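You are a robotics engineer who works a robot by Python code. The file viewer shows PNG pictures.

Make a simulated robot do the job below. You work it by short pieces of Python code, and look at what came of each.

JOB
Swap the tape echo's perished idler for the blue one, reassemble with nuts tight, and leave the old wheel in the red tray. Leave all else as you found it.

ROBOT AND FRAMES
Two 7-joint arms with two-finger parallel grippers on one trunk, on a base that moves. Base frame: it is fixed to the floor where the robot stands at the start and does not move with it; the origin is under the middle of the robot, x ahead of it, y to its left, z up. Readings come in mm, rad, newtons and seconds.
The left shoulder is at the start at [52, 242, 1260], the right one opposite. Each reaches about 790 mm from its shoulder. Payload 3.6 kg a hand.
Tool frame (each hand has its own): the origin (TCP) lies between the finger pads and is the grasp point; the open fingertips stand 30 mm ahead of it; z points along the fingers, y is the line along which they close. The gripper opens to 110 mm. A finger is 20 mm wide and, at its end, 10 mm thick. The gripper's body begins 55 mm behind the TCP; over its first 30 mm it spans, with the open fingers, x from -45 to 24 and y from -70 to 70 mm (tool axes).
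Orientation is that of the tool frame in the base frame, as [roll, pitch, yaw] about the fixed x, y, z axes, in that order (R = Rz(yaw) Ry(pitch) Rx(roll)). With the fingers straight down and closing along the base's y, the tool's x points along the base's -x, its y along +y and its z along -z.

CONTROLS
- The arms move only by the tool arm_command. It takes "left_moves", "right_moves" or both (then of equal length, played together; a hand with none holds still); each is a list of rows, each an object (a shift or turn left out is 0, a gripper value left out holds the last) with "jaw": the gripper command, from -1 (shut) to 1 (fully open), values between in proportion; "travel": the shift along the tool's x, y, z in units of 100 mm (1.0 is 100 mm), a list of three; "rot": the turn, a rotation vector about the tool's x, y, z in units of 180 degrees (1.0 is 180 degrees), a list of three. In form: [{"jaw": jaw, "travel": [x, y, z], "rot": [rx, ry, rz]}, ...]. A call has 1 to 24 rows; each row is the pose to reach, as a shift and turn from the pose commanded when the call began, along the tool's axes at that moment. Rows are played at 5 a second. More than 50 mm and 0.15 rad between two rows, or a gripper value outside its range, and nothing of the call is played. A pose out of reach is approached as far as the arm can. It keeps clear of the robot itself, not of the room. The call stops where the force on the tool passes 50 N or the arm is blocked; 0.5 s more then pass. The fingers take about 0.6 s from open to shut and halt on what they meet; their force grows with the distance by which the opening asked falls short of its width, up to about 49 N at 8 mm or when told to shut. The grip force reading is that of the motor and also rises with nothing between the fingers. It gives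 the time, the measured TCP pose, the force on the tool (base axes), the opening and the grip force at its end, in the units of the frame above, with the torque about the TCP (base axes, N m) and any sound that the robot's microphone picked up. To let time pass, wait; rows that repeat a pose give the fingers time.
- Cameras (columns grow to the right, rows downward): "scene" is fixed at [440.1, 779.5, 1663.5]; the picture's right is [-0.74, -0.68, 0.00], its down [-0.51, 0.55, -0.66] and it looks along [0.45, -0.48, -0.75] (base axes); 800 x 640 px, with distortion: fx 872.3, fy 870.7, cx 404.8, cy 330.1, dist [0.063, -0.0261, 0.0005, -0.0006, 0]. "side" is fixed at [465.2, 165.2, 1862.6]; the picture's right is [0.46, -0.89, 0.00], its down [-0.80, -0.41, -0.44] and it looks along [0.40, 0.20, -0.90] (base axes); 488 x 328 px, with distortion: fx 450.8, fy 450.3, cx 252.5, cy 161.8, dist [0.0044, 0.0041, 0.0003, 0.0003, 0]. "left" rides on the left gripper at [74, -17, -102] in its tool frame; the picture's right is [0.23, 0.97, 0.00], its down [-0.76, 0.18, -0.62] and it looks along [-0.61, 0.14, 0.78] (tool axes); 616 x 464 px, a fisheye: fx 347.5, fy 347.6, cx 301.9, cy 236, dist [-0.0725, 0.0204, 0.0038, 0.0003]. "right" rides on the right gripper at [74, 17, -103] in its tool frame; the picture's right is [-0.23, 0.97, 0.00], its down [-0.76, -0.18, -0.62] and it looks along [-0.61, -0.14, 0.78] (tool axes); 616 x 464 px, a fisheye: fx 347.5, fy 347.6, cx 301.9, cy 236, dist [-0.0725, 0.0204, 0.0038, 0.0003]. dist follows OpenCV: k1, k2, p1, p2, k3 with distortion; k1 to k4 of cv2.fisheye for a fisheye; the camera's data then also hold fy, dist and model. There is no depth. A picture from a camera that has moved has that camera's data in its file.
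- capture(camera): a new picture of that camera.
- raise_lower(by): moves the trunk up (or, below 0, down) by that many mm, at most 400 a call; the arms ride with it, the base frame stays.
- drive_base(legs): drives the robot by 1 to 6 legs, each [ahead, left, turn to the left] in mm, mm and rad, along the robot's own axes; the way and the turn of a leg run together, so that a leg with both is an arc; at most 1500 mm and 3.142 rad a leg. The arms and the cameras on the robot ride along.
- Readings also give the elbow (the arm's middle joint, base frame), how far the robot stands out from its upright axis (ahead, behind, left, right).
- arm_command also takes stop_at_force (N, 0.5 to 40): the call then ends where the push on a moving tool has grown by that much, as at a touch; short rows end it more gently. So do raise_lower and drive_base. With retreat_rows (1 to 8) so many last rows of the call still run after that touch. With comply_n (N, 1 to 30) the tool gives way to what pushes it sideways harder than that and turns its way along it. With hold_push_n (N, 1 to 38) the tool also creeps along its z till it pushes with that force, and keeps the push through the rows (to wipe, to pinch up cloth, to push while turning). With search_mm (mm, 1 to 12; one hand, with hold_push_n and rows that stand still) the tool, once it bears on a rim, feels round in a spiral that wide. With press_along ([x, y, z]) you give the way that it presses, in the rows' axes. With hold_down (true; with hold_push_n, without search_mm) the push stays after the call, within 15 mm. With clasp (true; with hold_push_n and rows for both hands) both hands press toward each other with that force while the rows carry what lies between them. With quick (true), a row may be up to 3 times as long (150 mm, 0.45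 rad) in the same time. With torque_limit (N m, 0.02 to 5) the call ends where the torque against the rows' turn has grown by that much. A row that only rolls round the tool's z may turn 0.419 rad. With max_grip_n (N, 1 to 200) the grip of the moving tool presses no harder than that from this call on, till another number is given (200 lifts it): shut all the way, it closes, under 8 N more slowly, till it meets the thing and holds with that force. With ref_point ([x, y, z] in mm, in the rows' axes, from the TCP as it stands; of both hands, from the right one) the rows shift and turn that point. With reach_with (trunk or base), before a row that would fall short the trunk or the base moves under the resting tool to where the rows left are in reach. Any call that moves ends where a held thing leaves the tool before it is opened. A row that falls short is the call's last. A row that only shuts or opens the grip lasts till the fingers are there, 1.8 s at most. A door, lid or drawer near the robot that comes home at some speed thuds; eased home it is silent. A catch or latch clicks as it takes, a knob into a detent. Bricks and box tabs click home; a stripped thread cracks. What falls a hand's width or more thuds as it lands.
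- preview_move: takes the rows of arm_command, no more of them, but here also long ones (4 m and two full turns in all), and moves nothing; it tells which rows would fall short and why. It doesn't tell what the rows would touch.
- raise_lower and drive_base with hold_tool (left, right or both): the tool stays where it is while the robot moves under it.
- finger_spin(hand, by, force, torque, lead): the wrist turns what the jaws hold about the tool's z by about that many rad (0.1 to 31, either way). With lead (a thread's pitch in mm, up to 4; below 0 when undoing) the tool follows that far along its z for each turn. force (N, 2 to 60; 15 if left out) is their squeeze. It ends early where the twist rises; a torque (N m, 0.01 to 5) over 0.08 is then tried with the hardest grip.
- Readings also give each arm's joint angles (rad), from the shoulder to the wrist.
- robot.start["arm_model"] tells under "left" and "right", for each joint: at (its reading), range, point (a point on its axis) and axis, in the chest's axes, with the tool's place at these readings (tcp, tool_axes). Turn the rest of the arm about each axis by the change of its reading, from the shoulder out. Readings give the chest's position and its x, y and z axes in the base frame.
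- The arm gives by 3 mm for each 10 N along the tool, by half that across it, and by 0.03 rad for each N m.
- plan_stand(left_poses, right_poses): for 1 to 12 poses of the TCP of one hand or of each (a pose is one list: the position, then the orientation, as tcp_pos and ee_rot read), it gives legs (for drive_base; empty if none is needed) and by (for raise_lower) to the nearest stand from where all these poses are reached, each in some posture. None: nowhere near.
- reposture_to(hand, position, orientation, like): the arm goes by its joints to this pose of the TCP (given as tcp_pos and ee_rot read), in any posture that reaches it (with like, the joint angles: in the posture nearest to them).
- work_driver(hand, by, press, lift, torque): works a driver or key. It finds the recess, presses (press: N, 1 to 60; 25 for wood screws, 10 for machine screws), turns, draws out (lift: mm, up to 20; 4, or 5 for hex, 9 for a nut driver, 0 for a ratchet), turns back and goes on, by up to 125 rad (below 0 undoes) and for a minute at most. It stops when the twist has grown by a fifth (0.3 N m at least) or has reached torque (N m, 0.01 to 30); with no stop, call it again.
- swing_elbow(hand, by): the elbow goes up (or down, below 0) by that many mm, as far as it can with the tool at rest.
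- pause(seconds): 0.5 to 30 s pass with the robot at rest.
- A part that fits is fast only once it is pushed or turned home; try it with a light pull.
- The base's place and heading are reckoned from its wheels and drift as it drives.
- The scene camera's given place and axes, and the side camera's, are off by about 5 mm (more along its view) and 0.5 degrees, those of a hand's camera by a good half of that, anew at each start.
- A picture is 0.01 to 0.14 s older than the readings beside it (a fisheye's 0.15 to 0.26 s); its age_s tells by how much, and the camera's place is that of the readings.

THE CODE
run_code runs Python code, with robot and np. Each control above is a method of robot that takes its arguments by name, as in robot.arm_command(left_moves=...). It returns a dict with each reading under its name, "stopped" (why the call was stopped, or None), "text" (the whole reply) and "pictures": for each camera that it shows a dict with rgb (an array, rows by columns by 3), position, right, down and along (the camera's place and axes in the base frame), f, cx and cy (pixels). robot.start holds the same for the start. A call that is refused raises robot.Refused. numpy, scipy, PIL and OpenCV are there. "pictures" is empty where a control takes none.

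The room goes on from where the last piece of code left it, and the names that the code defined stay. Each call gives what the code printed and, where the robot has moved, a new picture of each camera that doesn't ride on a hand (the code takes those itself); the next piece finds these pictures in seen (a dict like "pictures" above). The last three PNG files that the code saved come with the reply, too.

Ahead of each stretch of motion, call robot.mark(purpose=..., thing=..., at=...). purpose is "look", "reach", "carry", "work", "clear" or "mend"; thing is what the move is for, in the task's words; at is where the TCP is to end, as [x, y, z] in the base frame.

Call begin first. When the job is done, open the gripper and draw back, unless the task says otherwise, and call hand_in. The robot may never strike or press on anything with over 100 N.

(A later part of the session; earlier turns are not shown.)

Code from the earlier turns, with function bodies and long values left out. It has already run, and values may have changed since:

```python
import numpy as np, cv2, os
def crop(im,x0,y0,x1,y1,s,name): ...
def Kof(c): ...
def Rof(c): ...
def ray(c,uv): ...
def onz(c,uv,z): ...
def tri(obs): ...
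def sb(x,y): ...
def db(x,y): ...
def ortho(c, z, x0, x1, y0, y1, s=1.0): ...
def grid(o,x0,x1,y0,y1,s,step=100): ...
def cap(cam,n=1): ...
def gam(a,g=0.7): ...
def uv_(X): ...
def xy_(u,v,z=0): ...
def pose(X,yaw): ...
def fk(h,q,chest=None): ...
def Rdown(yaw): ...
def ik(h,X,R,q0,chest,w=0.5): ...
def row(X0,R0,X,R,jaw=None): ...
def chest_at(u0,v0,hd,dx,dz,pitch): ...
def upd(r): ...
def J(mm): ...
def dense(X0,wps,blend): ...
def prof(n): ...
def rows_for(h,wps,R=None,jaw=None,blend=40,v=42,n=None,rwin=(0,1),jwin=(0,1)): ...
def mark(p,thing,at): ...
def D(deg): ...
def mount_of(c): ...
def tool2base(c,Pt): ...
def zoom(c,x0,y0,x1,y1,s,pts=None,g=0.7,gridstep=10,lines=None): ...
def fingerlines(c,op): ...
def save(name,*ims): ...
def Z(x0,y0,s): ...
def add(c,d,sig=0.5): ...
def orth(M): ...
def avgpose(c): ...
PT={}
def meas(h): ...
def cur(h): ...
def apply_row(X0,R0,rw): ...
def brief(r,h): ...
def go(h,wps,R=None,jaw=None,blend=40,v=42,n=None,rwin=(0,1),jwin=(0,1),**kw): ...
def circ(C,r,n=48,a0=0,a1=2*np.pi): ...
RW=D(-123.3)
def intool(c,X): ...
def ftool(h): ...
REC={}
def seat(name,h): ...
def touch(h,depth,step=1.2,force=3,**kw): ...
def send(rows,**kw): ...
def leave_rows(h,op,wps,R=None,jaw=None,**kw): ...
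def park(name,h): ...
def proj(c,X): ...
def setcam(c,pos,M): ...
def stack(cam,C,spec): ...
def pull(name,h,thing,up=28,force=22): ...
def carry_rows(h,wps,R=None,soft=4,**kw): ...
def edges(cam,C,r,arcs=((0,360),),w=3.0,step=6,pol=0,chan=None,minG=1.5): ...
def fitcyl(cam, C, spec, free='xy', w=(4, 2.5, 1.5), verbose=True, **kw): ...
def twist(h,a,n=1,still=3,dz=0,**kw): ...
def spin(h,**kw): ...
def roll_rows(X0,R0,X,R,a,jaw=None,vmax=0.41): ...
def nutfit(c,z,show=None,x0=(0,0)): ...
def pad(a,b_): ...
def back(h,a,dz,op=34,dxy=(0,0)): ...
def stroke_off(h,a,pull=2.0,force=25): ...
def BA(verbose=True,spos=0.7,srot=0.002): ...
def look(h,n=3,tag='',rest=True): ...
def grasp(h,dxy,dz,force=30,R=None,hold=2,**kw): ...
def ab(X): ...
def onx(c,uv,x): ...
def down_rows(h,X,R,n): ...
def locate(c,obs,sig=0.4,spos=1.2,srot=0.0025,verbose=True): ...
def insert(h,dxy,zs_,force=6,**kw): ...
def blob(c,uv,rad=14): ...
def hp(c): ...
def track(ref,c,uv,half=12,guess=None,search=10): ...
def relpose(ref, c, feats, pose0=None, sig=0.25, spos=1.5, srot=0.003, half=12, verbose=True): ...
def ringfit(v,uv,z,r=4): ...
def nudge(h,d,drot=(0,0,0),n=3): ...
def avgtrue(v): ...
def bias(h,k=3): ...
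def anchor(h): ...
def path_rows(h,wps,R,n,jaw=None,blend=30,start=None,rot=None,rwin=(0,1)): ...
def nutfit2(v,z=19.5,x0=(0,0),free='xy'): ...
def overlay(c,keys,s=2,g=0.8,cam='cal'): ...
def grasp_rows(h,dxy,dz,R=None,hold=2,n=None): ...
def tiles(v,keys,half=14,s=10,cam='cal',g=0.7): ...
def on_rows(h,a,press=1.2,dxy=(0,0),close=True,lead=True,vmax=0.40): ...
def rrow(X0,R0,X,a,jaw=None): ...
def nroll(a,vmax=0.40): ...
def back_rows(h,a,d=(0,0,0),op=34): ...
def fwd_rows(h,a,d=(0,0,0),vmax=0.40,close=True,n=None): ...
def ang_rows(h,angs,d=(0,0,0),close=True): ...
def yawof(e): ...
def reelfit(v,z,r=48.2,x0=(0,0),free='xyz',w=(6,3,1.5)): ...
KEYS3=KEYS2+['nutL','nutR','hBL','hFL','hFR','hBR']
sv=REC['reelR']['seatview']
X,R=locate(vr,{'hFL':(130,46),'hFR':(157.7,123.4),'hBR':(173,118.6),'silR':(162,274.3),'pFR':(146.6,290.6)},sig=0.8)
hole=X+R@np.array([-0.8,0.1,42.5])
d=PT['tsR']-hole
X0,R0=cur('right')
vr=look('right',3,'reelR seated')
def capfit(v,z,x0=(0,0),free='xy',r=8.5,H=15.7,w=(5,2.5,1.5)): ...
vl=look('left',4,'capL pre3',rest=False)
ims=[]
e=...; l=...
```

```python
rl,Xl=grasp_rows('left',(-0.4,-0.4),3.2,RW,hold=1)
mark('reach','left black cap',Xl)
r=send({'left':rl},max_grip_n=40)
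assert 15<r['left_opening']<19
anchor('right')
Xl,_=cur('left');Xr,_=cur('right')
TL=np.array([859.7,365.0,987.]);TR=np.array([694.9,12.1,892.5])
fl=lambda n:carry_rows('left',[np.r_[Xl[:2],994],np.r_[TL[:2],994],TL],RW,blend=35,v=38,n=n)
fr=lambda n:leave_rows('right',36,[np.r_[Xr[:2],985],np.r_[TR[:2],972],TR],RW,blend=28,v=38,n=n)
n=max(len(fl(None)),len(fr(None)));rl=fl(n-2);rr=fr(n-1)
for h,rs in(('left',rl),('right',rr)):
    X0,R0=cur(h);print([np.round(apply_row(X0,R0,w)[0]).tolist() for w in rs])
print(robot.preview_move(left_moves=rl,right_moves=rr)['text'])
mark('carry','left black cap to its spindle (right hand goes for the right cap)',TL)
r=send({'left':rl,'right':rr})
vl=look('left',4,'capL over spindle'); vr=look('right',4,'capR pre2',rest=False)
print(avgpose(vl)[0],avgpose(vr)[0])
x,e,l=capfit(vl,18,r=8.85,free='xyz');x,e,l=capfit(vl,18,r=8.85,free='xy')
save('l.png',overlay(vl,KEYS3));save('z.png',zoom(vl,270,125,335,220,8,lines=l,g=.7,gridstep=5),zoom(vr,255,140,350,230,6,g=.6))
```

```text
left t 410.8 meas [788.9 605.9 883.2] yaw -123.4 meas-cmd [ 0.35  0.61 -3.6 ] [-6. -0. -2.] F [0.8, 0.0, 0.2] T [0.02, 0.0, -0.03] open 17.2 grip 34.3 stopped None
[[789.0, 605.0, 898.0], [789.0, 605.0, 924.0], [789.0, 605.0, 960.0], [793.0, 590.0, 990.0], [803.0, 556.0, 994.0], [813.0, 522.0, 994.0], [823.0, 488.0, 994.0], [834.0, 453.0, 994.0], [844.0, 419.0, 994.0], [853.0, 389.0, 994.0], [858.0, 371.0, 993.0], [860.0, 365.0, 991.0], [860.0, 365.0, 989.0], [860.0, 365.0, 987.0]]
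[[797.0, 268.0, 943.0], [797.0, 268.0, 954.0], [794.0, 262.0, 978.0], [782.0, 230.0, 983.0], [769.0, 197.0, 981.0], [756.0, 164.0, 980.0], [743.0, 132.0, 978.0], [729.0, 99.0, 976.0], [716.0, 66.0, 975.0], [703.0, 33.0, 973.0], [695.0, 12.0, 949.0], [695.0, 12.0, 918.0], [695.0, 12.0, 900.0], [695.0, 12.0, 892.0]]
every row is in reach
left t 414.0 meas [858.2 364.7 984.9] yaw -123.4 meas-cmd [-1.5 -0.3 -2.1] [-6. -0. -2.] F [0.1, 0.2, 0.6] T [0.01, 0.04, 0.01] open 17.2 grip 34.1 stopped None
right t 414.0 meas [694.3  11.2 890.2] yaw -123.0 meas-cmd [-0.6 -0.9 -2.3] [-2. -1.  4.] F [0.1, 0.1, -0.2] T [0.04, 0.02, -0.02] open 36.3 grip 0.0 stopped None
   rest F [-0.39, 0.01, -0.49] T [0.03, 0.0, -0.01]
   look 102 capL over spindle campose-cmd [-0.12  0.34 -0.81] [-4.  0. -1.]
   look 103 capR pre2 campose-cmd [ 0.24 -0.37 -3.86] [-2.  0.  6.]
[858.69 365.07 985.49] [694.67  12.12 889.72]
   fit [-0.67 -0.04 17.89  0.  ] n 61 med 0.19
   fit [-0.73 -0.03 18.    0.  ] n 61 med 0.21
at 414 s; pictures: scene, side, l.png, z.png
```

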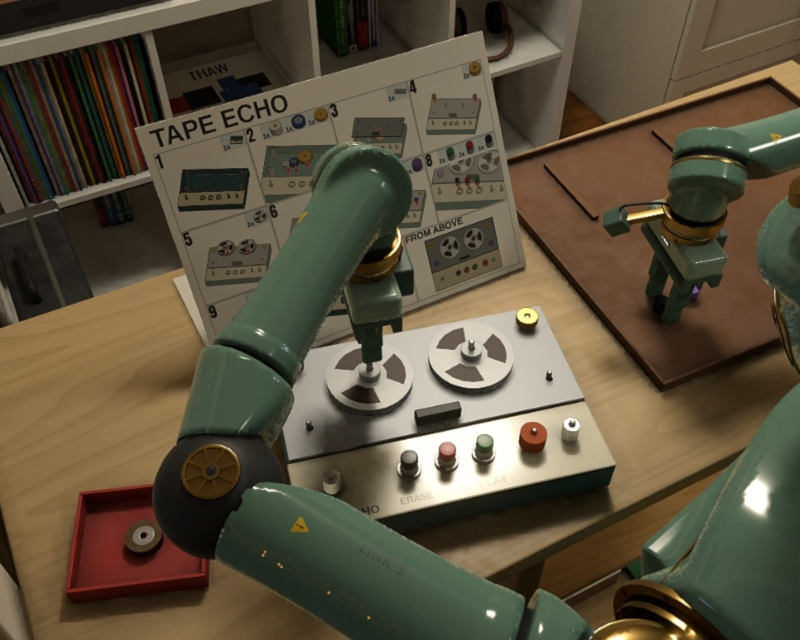

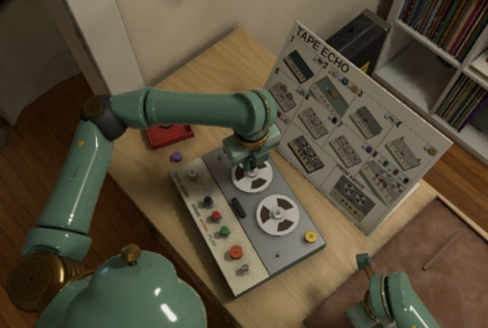

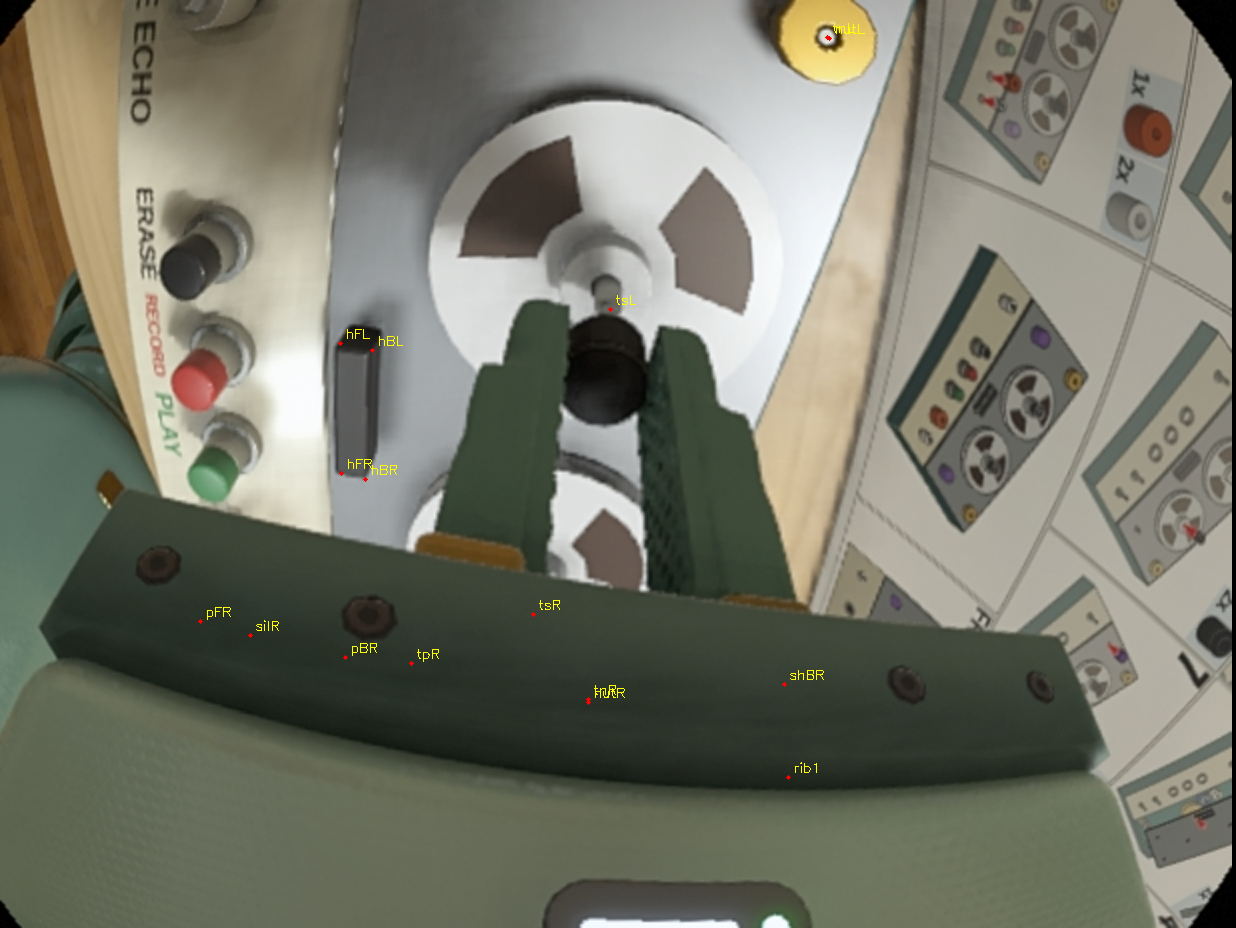

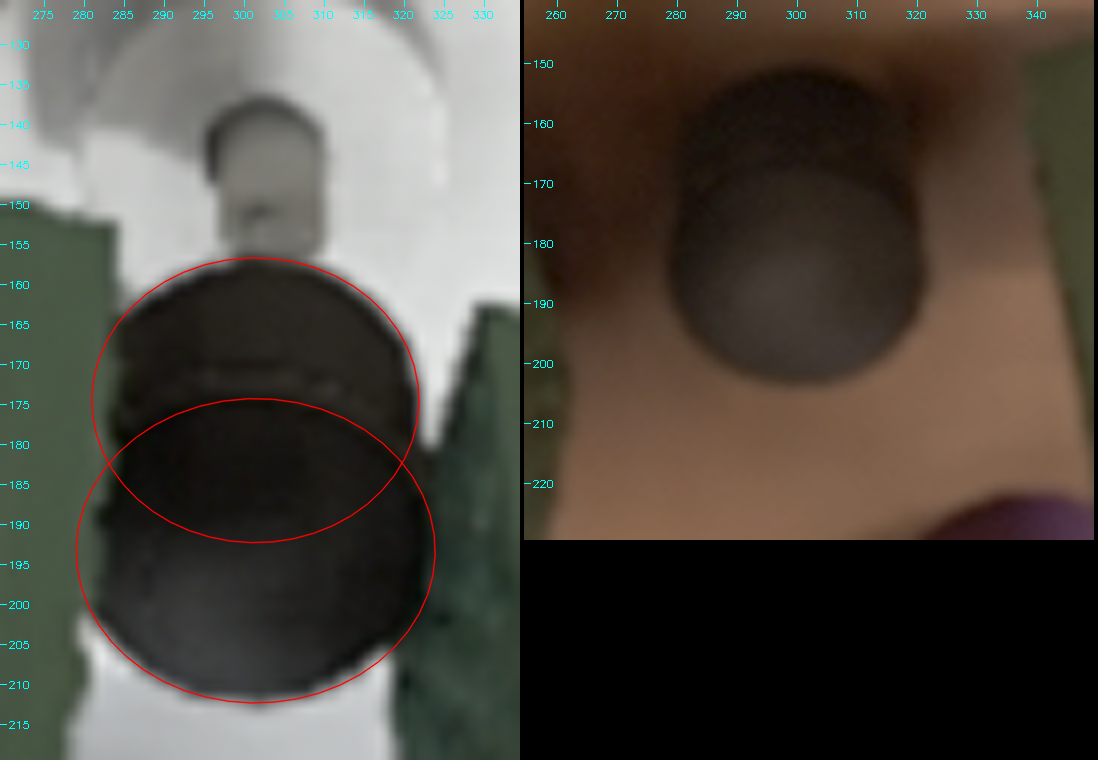

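```python
print('tip in tool',[onz(vl['tool'],(303.7,154.3),z).round(2) for z in(52,52.8,53.6)])
x,e,l=fitcyl(vl['tool'],[0,0.5,74.5],[(0,48.2,((-120,120),),-1)],'xyz',w=(5,3,1.5),step=4)
save('l.png',zoom(vl,200,30,410,220,4,lines=l,gridstep=0),*tiles(vl,['tnL','tsL'],half=12))
X,R=locate(vl,{'tnL':(413.2,18.3),'tsL':(303.7,154.3)},sig=0.5)
hole=X+R@np.array([-0.7,-0.03,33.7]);d=PT['tsL']-hole;print('hole',hole,'to spindle',d,intool(vl,PT['tsL']))
```

```text
tip in tool [array([ 0.88,  0.73, 52.  ]), array([ 0.52,  0.82, 52.8 ]), array([ 0.15,  0.91, 53.6 ])]
   fit [ 0.76  0.23 75.09  0.  ] n 60 med 0.15
tnL [413.4  18.3] (401, 6)
tsL [304.8 154.4] (293, 142)
   locate [859.05 364.85 985.25] shift [ 0.36 -0.22 -0.25 -0.06  0.36  1.05] tilt [-0.4 -5.1] res {'tnL': [-0.2, -0.1], 'tsL': [0.3, 0.1]}
hole [858.63 364.11 951.55] to spindle [  1.52   0.51 -18.77] [ 0.64  0.91 52.46]
at 414 s; pictures: l.png
```

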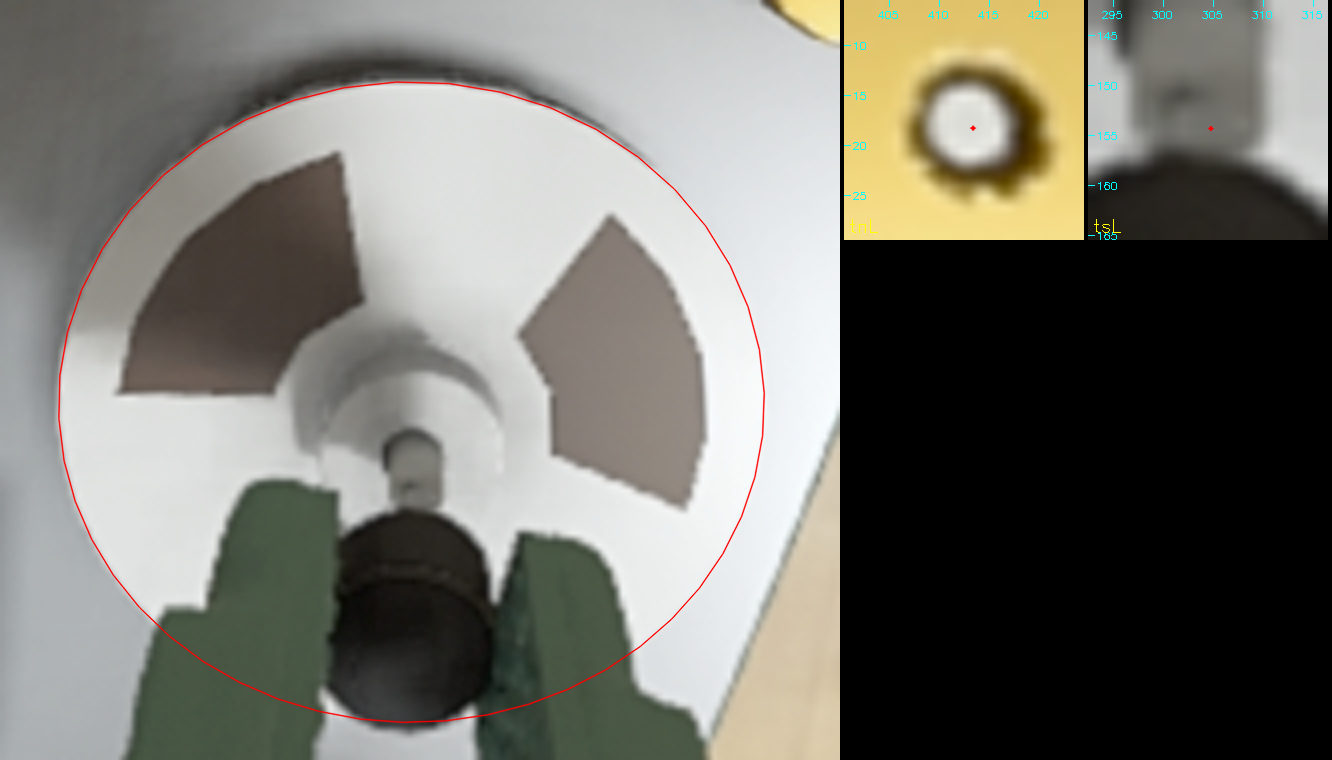

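```python
X0,R0=cur('left');z0=X[2]
mark('carry','left black cap onto its spindle',X0+[1.5,0.5,-30])
r=insert('left',(1.5,0.5),[3,8,12.5,15.5,17.5,19,20.3,21.6,23,24.3,25.6,27,28,29,30,31,32],force=6)
print('cmd',cur('left')[0],'down',X0[2]-cur('left')[0][2])
vl=look('left',3,'capL first touch',rest=False)
print(avgpose(vl)[0]);x,e,l=capfit(vl,18,r=8.85,free='xy')
save('l.png',zoom(vl,200,40,410,240,3,lines=l,gridstep=0),zoom(REC['capL']['seatview'],200,40,410,240,3,gridstep=0))
```

```text
left t 418.5 meas [859.8 366.9 954.8] yaw -123.4 meas-cmd [-1.4  1.4 -0.2] [-2.  4. -3.] F [-2.8, 2.7, 0.0] T [0.09, 0.15, 0.01] open 17.1 grip 33.9 stopped stopped in row 17 (left hand): the force on the tool changed by as much as was asked; the commanded pose now lies on the row's line, as far along as the tool got
   >> heard: snap
   >> stopped in row 17 (left hand): the force on the tool changed by as much as was asked; the commanded pose now lies on the row's line, as far along as the tool got
cmd [861.2 365.5 955. ] down 32.0
   look 104 capL first touch campose-cmd [-0.24 -0.08  0.46] [-0.  5. -2.]
[860.38 366.16 955.13]
   fit [-0.89 -0.12 18.    0.  ] n 61 med 0.18
at 418 s; pictures: scene, side, l.png
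```

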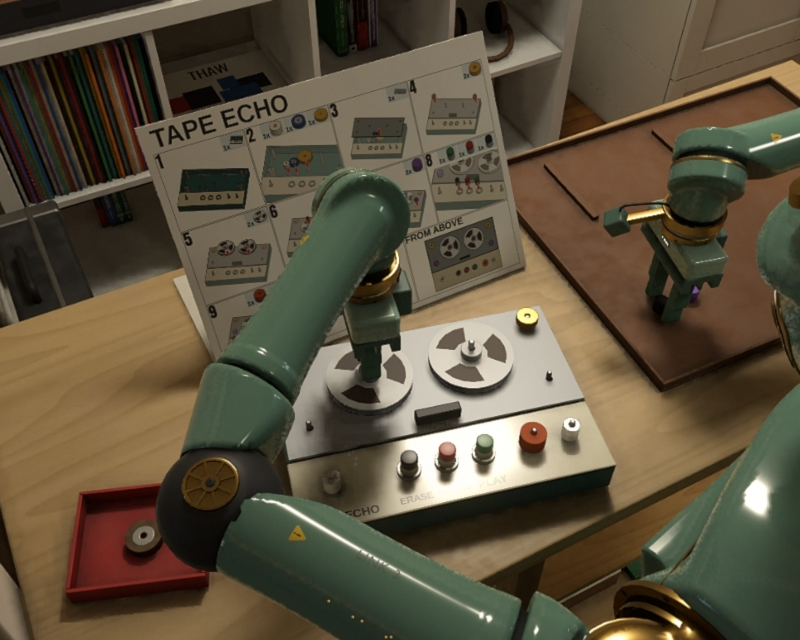

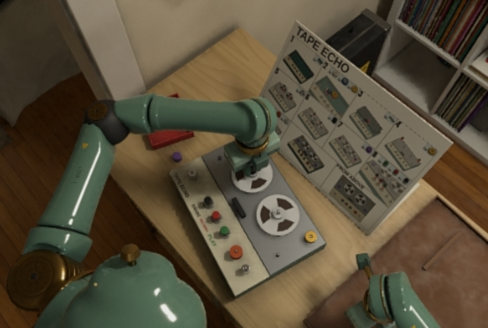

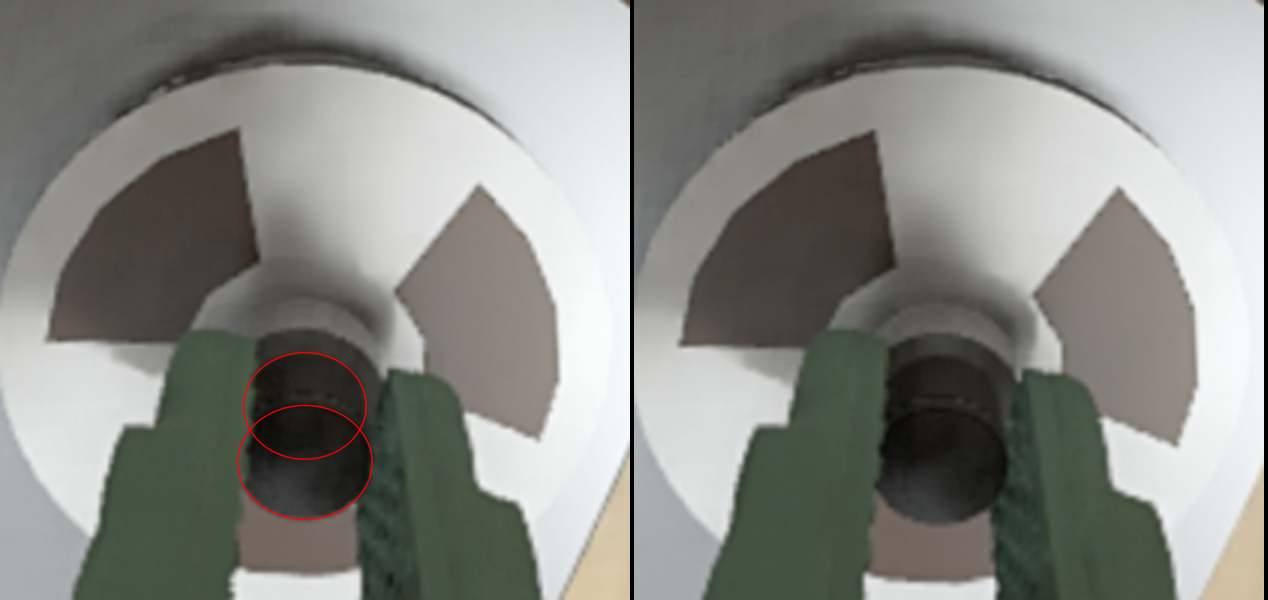

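```python
def press_pull(h,p=3.2,u=1.0,dxy=(0,0)):
    X0,R0=cur(h);d=np.array([dxy[0],dxy[1],0.])
    zs=[-p*.55,-p,-p,-p*.3,u,u,u,u]
    r=send({h:[row(X0,R0,X0+d+[0,0,z],R0) for z in zs]});print('  mean',r.get(h+'_mean force'));return r
mark('work','press the left black cap home and try it',cur('left')[0]+[0,0,1])
r=press_pull('left',dxy=(-0.3,0.3))
vl=look('left',3,'capL pulled',rest=False)
print(avgpose(vl)[0]);x,e,l=capfit(vl,18,r=8.85,free='xy')
ims=[]
for fr_ in('xy','xyz'):
    x,e,l=capfit(vr,19.5,r=8.85,free=fr_,x0=(0,0.5))
save('l.png',zoom(vl,200,40,410,240,3,gridstep=0),zoom(vr,265,140,340,215,7,lines=l,pts=e,g=.5))
```

```text
left t 420.1 meas [859.9 366.9 954.8] yaw -123.6 meas-cmd [-1.   1.1 -1.2] [-2.  4. -5.] F [-3.2, 2.4, -2.7] T [0.12, 0.17, -0.01] open 17.1 grip 33.7 stopped None
  mean [-3.32, 2.68, -2.92]
   look 105 capL pulled campose-cmd [ 0.14 -0.35 -0.53] [-0.  6. -2.]
[860.47 366.18 955.13]
   fit [-0.92 -0.15 18.    0.  ] n 61 med 0.20
   fit [ 1.55  1.13 19.5   0.  ] n 63 med 0.12
   fit [ 1.87  1.19 18.94  0.  ] n 63 med 0.12
at 420 s; pictures: scene, side, l.png
```

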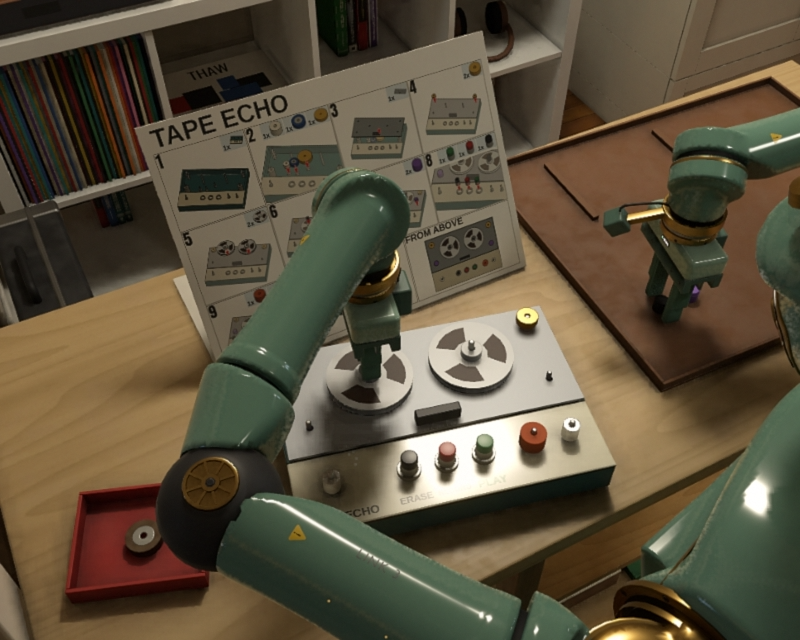

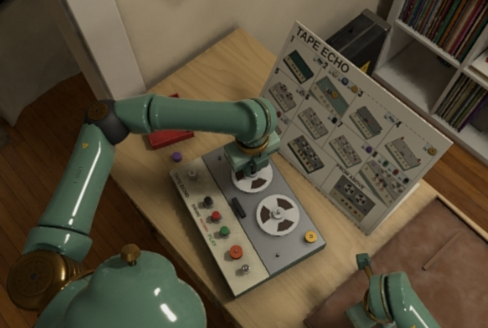

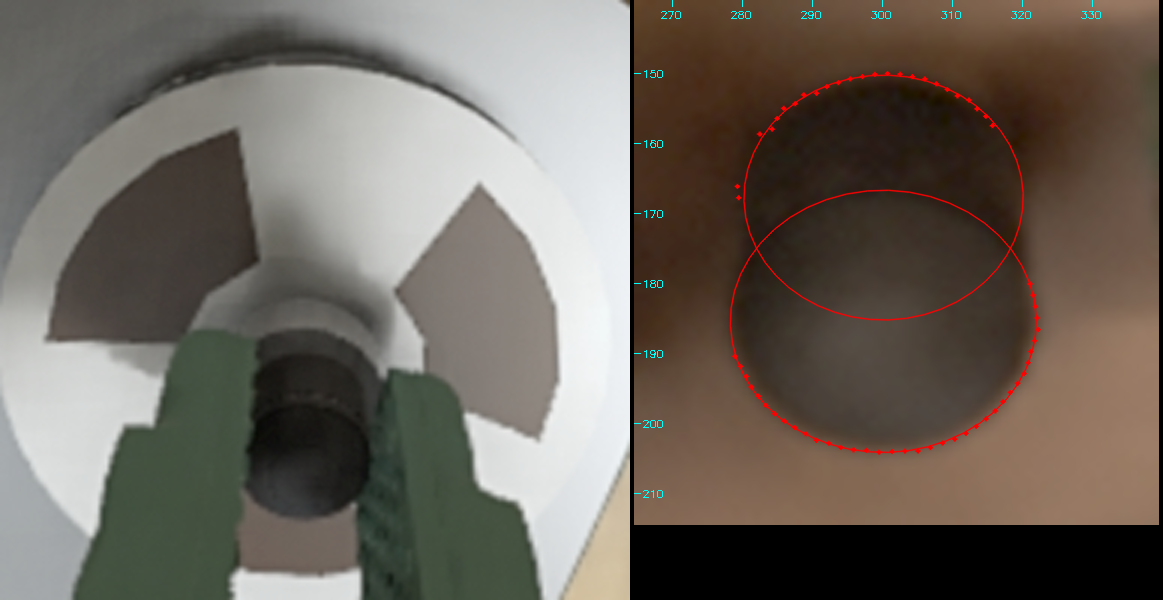

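```python
rr,Xr=grasp_rows('right',(1.6,1.1),1.0,RW,hold=1)
mark('reach','right black cap',Xr)
r=send({'right':rr},max_grip_n=40)
assert 15<r['right_opening']<19
Xl,_=cur('left');Xr,_=cur('right')
TL=np.array([835.2,563.4,892.5]);TR=np.array([796.9,268.0,989.])
fr=lambda n:carry_rows('right',[np.r_[Xr[:2],996],np.r_[TR[:2],996],TR],RW,blend=35,v=38,n=n)
fl=lambda n:leave_rows('left',36,[np.r_[Xl[:2],990],np.r_[TL[:2],975],TL],RW,jaw=40,jwin=(0.2,1),blend=25,v=36,n=n)
n=max(len(fl(None)),len(fr(None)));rl=fl(n-1);rr=fr(n-2)
for h,rs in(('left',rl),('right',rr)):
    X0,R0=cur(h);print([np.round(apply_row(X0,R0,w)[0]).tolist() for w in rs])
print(robot.preview_move(left_moves=rl,right_moves=rr)['text'])
mark('carry','right black cap to its spindle (left hand goes for the left purple knob)',TR)
r=send({'left':rl,'right':rr})
vr=look('right',4,'capR over spindle'); vl=look('left',4,'purL pre2',rest=False)
print(avgpose(vl)[0],avgpose(vr)[0])
x,e,l=capfit(vr,18.2,r=8.85,free='xyz');x,e,l=capfit(vr,18.2,r=8.85,free='xy')
save('r.png',overlay(vr,KEYS3));save('z.png',zoom(vr,265,125,330,220,8,lines=l,g=.6,gridstep=5),zoom(vl,255,140,350,230,6,g=.8))
```

```text
right t 421.4 meas [695.1  12.  889. ] yaw -123.0 meas-cmd [-1.6  -0.83 -2.5 ] [-2. -1.  4.] F [0.0, -0.1, -0.6] T [0.01, 0.01, -0.01] open 17.3 grip 25.4 stopped None
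[[861.0, 366.0, 956.0], [861.0, 366.0, 964.0], [860.0, 370.0, 982.0], [857.0, 394.0, 988.0], [854.0, 419.0, 986.0], [851.0, 444.0, 984.0], [847.0, 470.0, 982.0], [844.0, 495.0, 980.0], [841.0, 520.0, 978.0], [838.0, 545.0, 976.0], [835.0, 562.0, 959.0], [835.0, 563.0, 933.0], [835.0, 563.0, 911.0], [835.0, 563.0, 898.0], [835.0, 563.0, 892.0]]
[[697.0, 13.0, 903.0], [697.0, 13.0, 927.0], [697.0, 13.0, 962.0], [702.0, 26.0, 991.0], [714.0, 57.0, 996.0], [727.0, 90.0, 996.0], [739.0, 122.0, 996.0], [752.0, 154.0, 996.0], [765.0, 186.0, 996.0], [777.0, 218.0, 996.0], [788.0, 246.0, 996.0], [795.0, 263.0, 995.0], [797.0, 268.0, 993.0], [797.0, 268.0, 991.0], [797.0, 268.0, 989.0]]
every row is in reach
left t 425.8 meas [834.6 564.  891.7] yaw -123.3 meas-cmd [-0.6  0.6 -0.8] [-2. -3. -1.] F [-0.3, -0.1, -0.4] T [0.01, -0.04, 0.02] open 40.0 grip 0.0 stopped None
right t 425.8 meas [796.1 269.1 986.8] yaw -123.0 meas-cmd [-0.8  1.1 -2.2] [-3. -0.  4.] F [-0.6, 0.2, -0.5] T [0.06, 0.02, 0.04] open 17.2 grip 33.6 stopped None
   rest F [-0.3, -0.19, -0.08] T [0.02, 0.0, 0.01]
   look 106 capR over spindle campose-cmd [-1.7   0.36 -3.55] [-5.  2.  4.]
   look 107 purL pre2 campose-cmd [-0.38  0.43  0.7 ] [-0. -0. -1.]
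[834.76 563.92 892.55] [795.7  268.58 985.98]
   fit [-1.72 -0.31 20.64  0.  ] n 59 med 0.15
   fit [-0.38  0.25 18.2   0.  ] n 57 med 0.32
at 426 s; pictures: scene, side, r.png, z.png
```

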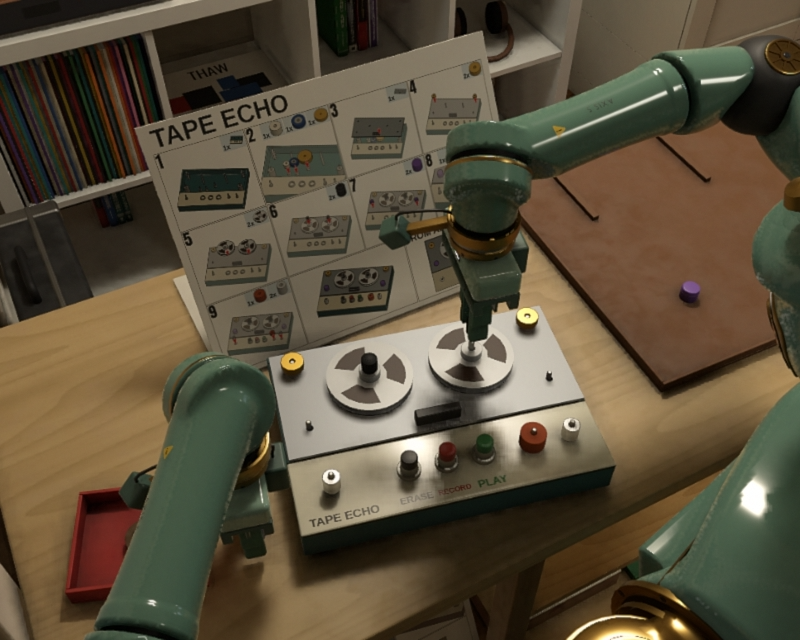

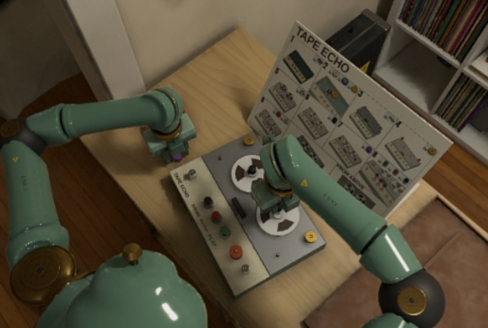

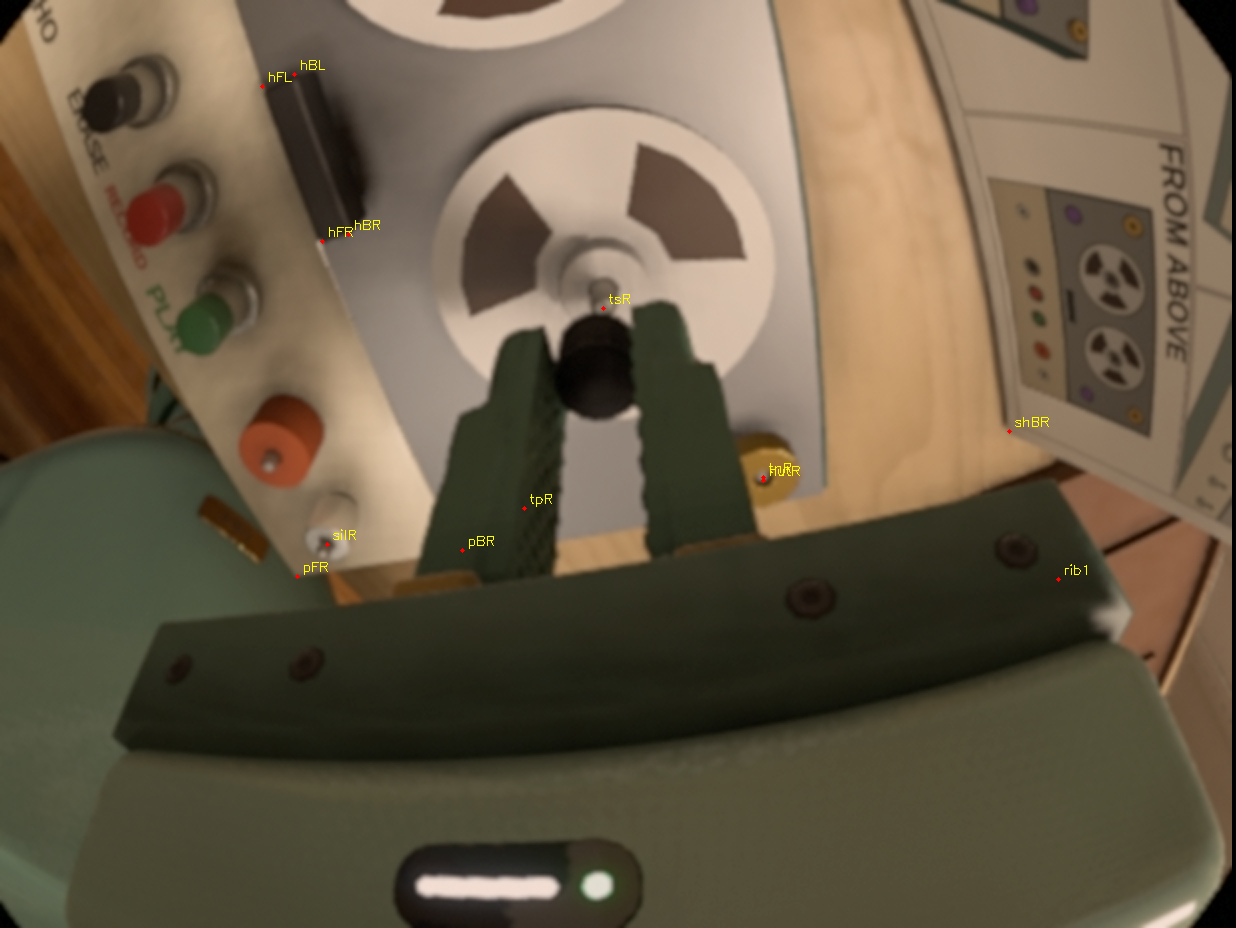

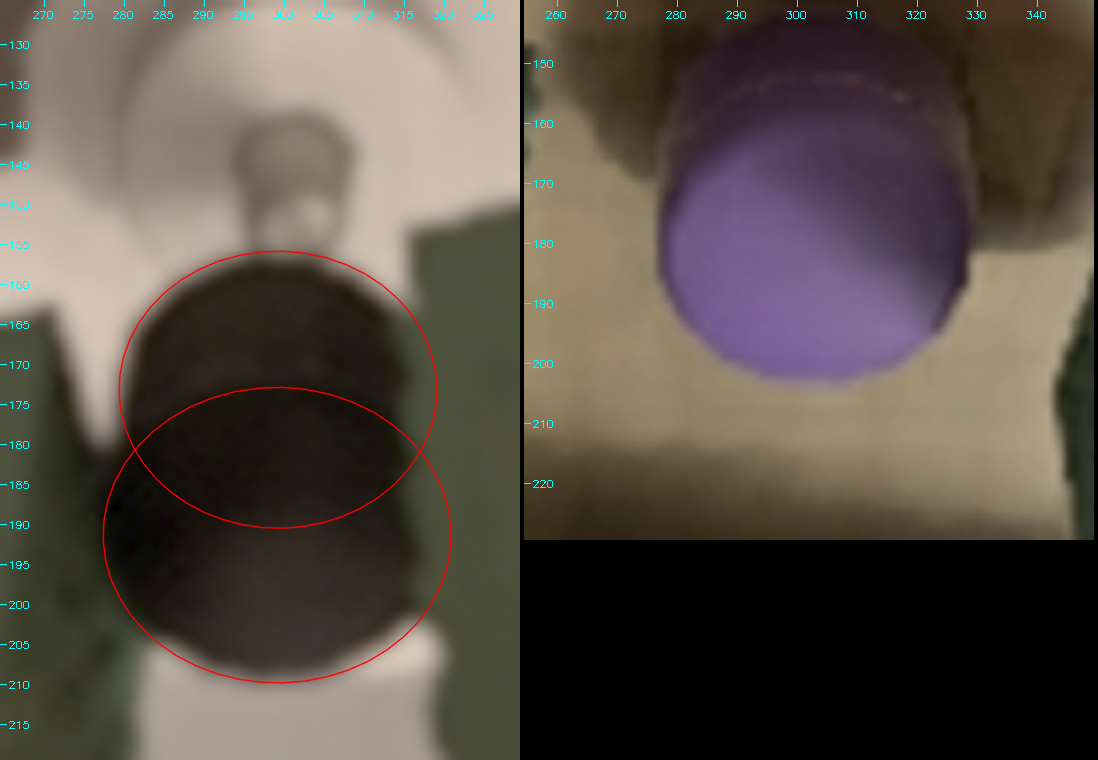

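```python
save('t.png',*tiles(vr,['tnR','tsR','pFR'],half=12))
X,R=locate(vr,{'tsR':(301.5,153.5),'pFR':(147.2,288.0),'tnR':(381.5,238.3)},sig=0.7)
hole=X+R@np.array([-0.5,0.0,34.0]);d=PT['tsR']-hole;print('hole',hole,'to spindle',d,intool(vr,PT['tsR']))
x,e,l=fitcyl(vr['tool'],[-1,1.0,75],[(0,48.2,((-120,120),),-1)],'xyz',w=(5,3,1.5),step=4)
assert np.linalg.norm(d[:2])<3
X0,R0=cur('right');g=-d[2]
mark('carry','right black cap onto its spindle',X0+[d[0],d[1],-g-11])
r=insert('right',d[:2],[3,8,12.5]+list(g+np.array([-3.3,-1.3,.2,1.5,2.8,4.2,5.5,6.8,8.2,9.2,10.2,11.2,12.2,13.2,14.2])),force=7)
print('cmd',cur('right')[0],'down',X0[2]-cur('right')[0][2])
vr=look('right',3,'capR first touch',rest=False)
print(avgpose(vr)[0]);x,e,l=capfit(vr,18.2,r=8.85,free='xy')
save('r.png',zoom(vr,200,40,410,240,3,lines=l,gridstep=0),zoom(REC['capR']['seatview'],200,40,410,240,3,gridstep=0))
```

```text
tnR [381.  238.1] (369, 226)
tsR [301.2 153.7] (289, 142)
pFR [148.2 287.7] (136, 276)
   locate [795.27 268.32 985.22] shift [-0.43 -0.26 -0.76 -0.16 -0.51  0.74] tilt [-0.2 -3.9] res {'tsR': [-0.1, 0.0], 'pFR': [0.5, -0.1], 'tnR': [-0.2, -0.0]}
hole [794.99 267.77 951.22] to spindle [  1.89   0.08 -18.48] [ 0.65  1.5  52.48]
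   fit [-0.56  1.13 76.19  0.  ] n 58 med 0.17
right t 430.1 meas [798.2 268.7 955.3] yaw -123.0 meas-cmd [-0.59  0.62 -1.02] [-2.  1.  4.] F [-1.1, -0.6, 4.8] T [-0.04, 0.01, 0.02] open 17.2 grip 33.9 stopped None
   >> heard: snap
cmd [798.79 268.08 956.32] down 32.68207328276674
   look 108 capR first touch campose-cmd [-1.01 -1.74 -0.7 ] [-4.  0.  5.]
[797.99 267.52 955.46]
   fit [-0.39  0.16 18.2   0.  ] n 52 med 0.25
at 430 s; pictures: scene, side, t.png, r.png
```

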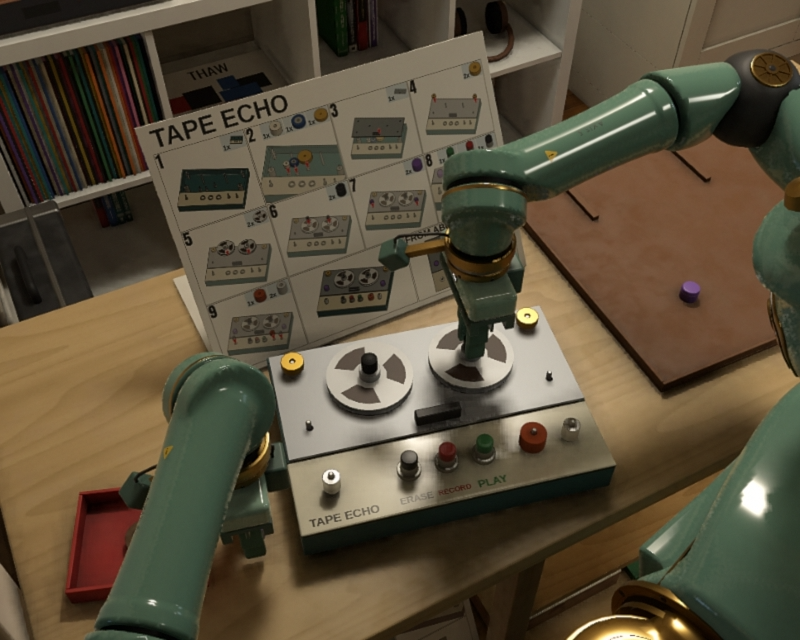

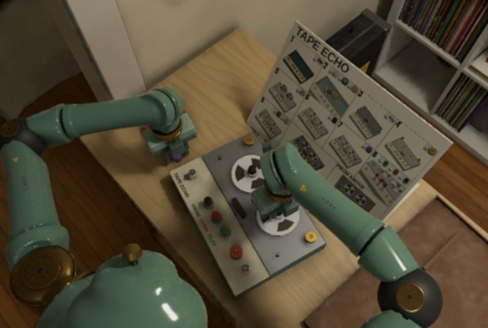

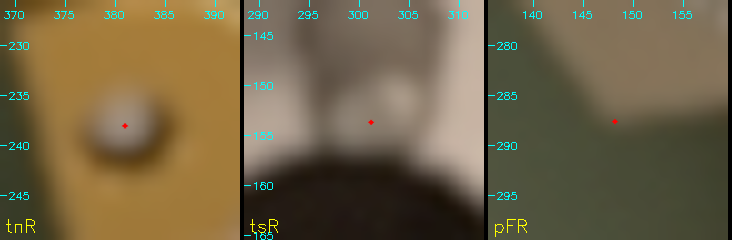

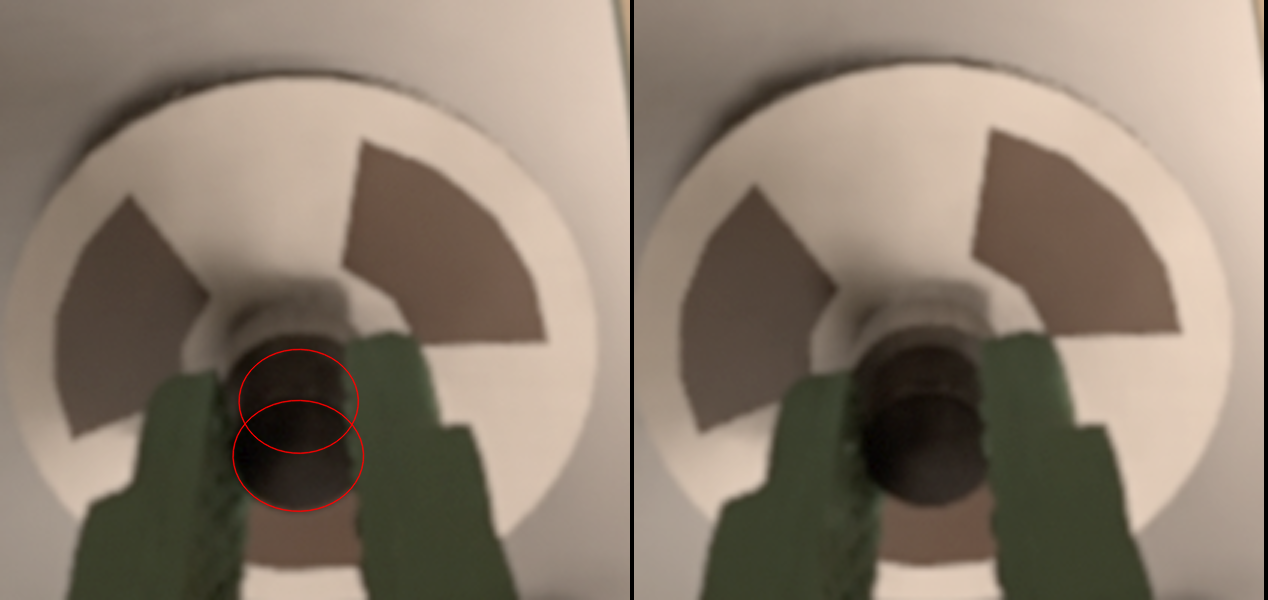

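```python
mark('work','press the right black cap home and try it',cur('right')[0]+[0,0,2.4])
r=press_pull('right',p=1.9,u=2.4)
vr=look('right',3,'capR pulled',rest=False);print(avgpose(vr)[0])
def purfit(v,z,x0=(0,0),free='xy',r=11.2,H=16.9,w=(5,2.5,1.5)):
    return fitcyl(v['tool'],[x0[0],x0[1],z],[(0,r,((85,275),)),(H,r,((-75,75),))],free,w=w,step=5,chan=(0.2,-1,1))
vl=look('left',4,'purL pre3',rest=False);print(avgpose(vl)[0])
ims=[]
for fr_ in('xyzr','xy'):
    x,e,l=purfit(vl,25.1,free=fr_)
ims.append(zoom(vl,260,130,345,215,6,lines=l,pts=e,g=.6))
for k in('seatview','upview','parkview'):
    v=REC['purL'][k];x,e,l=purfit(v,17.2,free='xyz');ims.append(zoom(v,265,135,340,230,4,lines=l,g=.6))
save('l.png',*ims)
save('m.png',zoom(REC['purL']['upview'],0,0,616,464,1,g=.7,gridstep=0),zoom(REC['purR']['upview'],0,0,616,464,1,g=.7,gridstep=0))
```

```text
right t 431.8 meas [798.1 268.7 955.4] yaw -123.0 meas-cmd [-0.69  0.62 -3.32] [-2. -1.  4.] F [1.5, 0.2, -0.9] T [-0.01, -0.07, 0.03] open 17.2 grip 33.4 stopped None
  mean [1.45, -0.42, -0.17]
   look 109 capR pulled campose-cmd [-1.   -1.26 -4.05] [-3. -2.  5.]
[797.94 267.76 955.03]
   look 110 purL pre3 campose-cmd [ 0.18 -0.39  0.74] [ 0. -2. -2.]
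[836.04 563.55 892.37]
   fit [10.1  -2.49  6.76 -2.22] n 60 med 0.16
   fit [ 0.43 -0.23 25.1   0.  ] n 58 med 0.34
   fit [-0.38 -0.03 17.48  0.  ] n 60 med 0.32
   fit [-0.24 -0.1  17.1   0.  ] n 55 med 0.21
   fit [-0.39 -0.16 17.36  0.  ] n 57 med 0.24
at 432 s; pictures: scene, side, l.png, m.png
```

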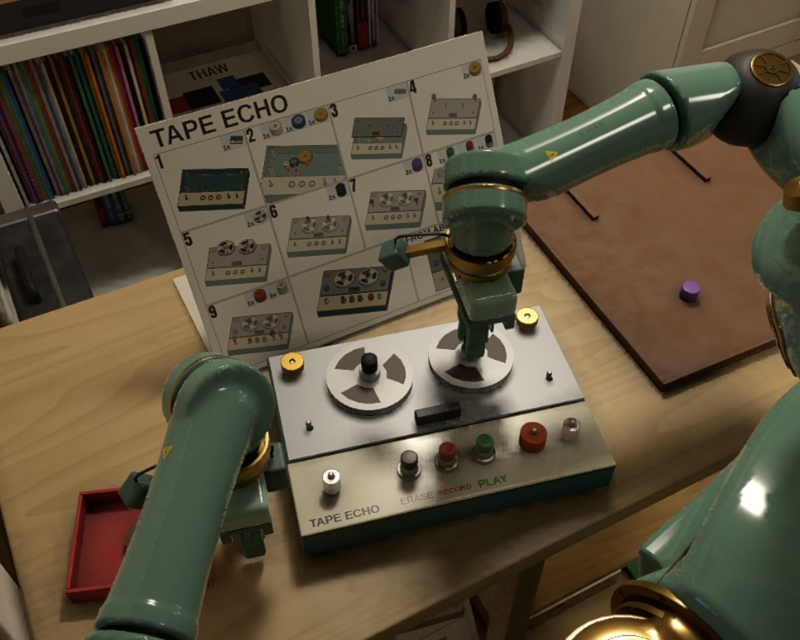

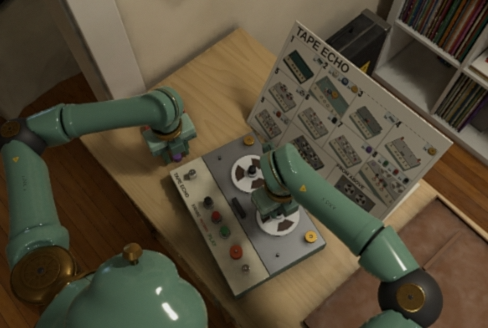

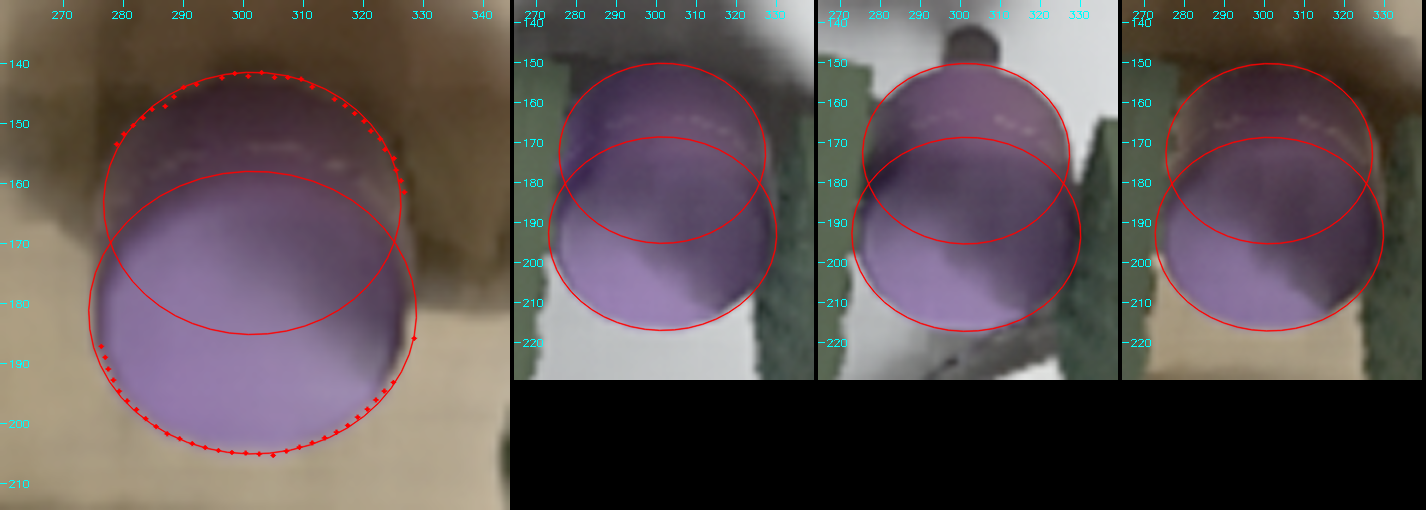

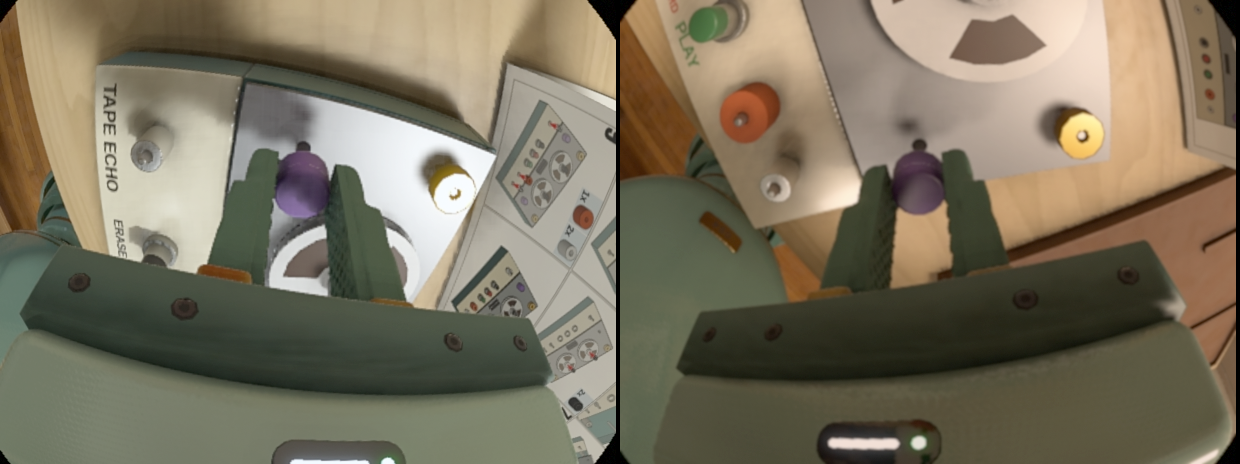

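```python
rl,Xl=grasp_rows('left',(0.5,-0.2),7.5,RW,hold=2)
X0,R0=cur('right');rr=[row(X0,R0,X0+[0,0,1.2],R0)]*len(rl)
mark('reach','left purple knob (right hand tries the right cap)',Xl)
r=send({'left':rl,'right':rr},max_grip_n=40)
print(r.get('right_mean force'))
vr=look('right',3,'capR pulled2',rest=False);print(avgpose(vr)[0])
vl=look('left',3,'purL regrip',rest=False);x,e,l=purfit(vl,17.6)
save('r.png',zoom(vr,200,40,410,240,3,gridstep=0),zoom(vl,265,135,340,230,6,lines=l,g=.6))
```

```text
left t 433.7 meas [835.6 563.3 884.6] yaw -123.5 meas-cmd [ 0.29 -0.63 -0.4 ] [ 1. -0. -4.] F [0.3, -0.4, 0.6] T [0.01, -0.03, 0.03] open 22.0 grip 38.6 stopped None
right t 433.7 meas [798.2 268.8 955.4] yaw -123.0 meas-cmd [-0.59  0.72 -4.52] [-3. -0.  4.] F [-0.8, -3.6, -3.7] T [-0.05, 0.0, 0.02] open 17.2 grip 33.9 stopped None
[-0.1, -2.48, -3.96]
   look 111 capR pulled2 campose-cmd [-1.74  0.75 -3.76] [-7.  2.  5.]
[797.62 268.81 955.78]
   look 112 purL regrip campose-cmd [-0.77 -1.02  1.35] [ 0.  3. -2.]
   fit [-0.15 -0.06 17.6   0.  ] n 58 med 0.31
at 434 s; pictures: scene, side, r.png
```

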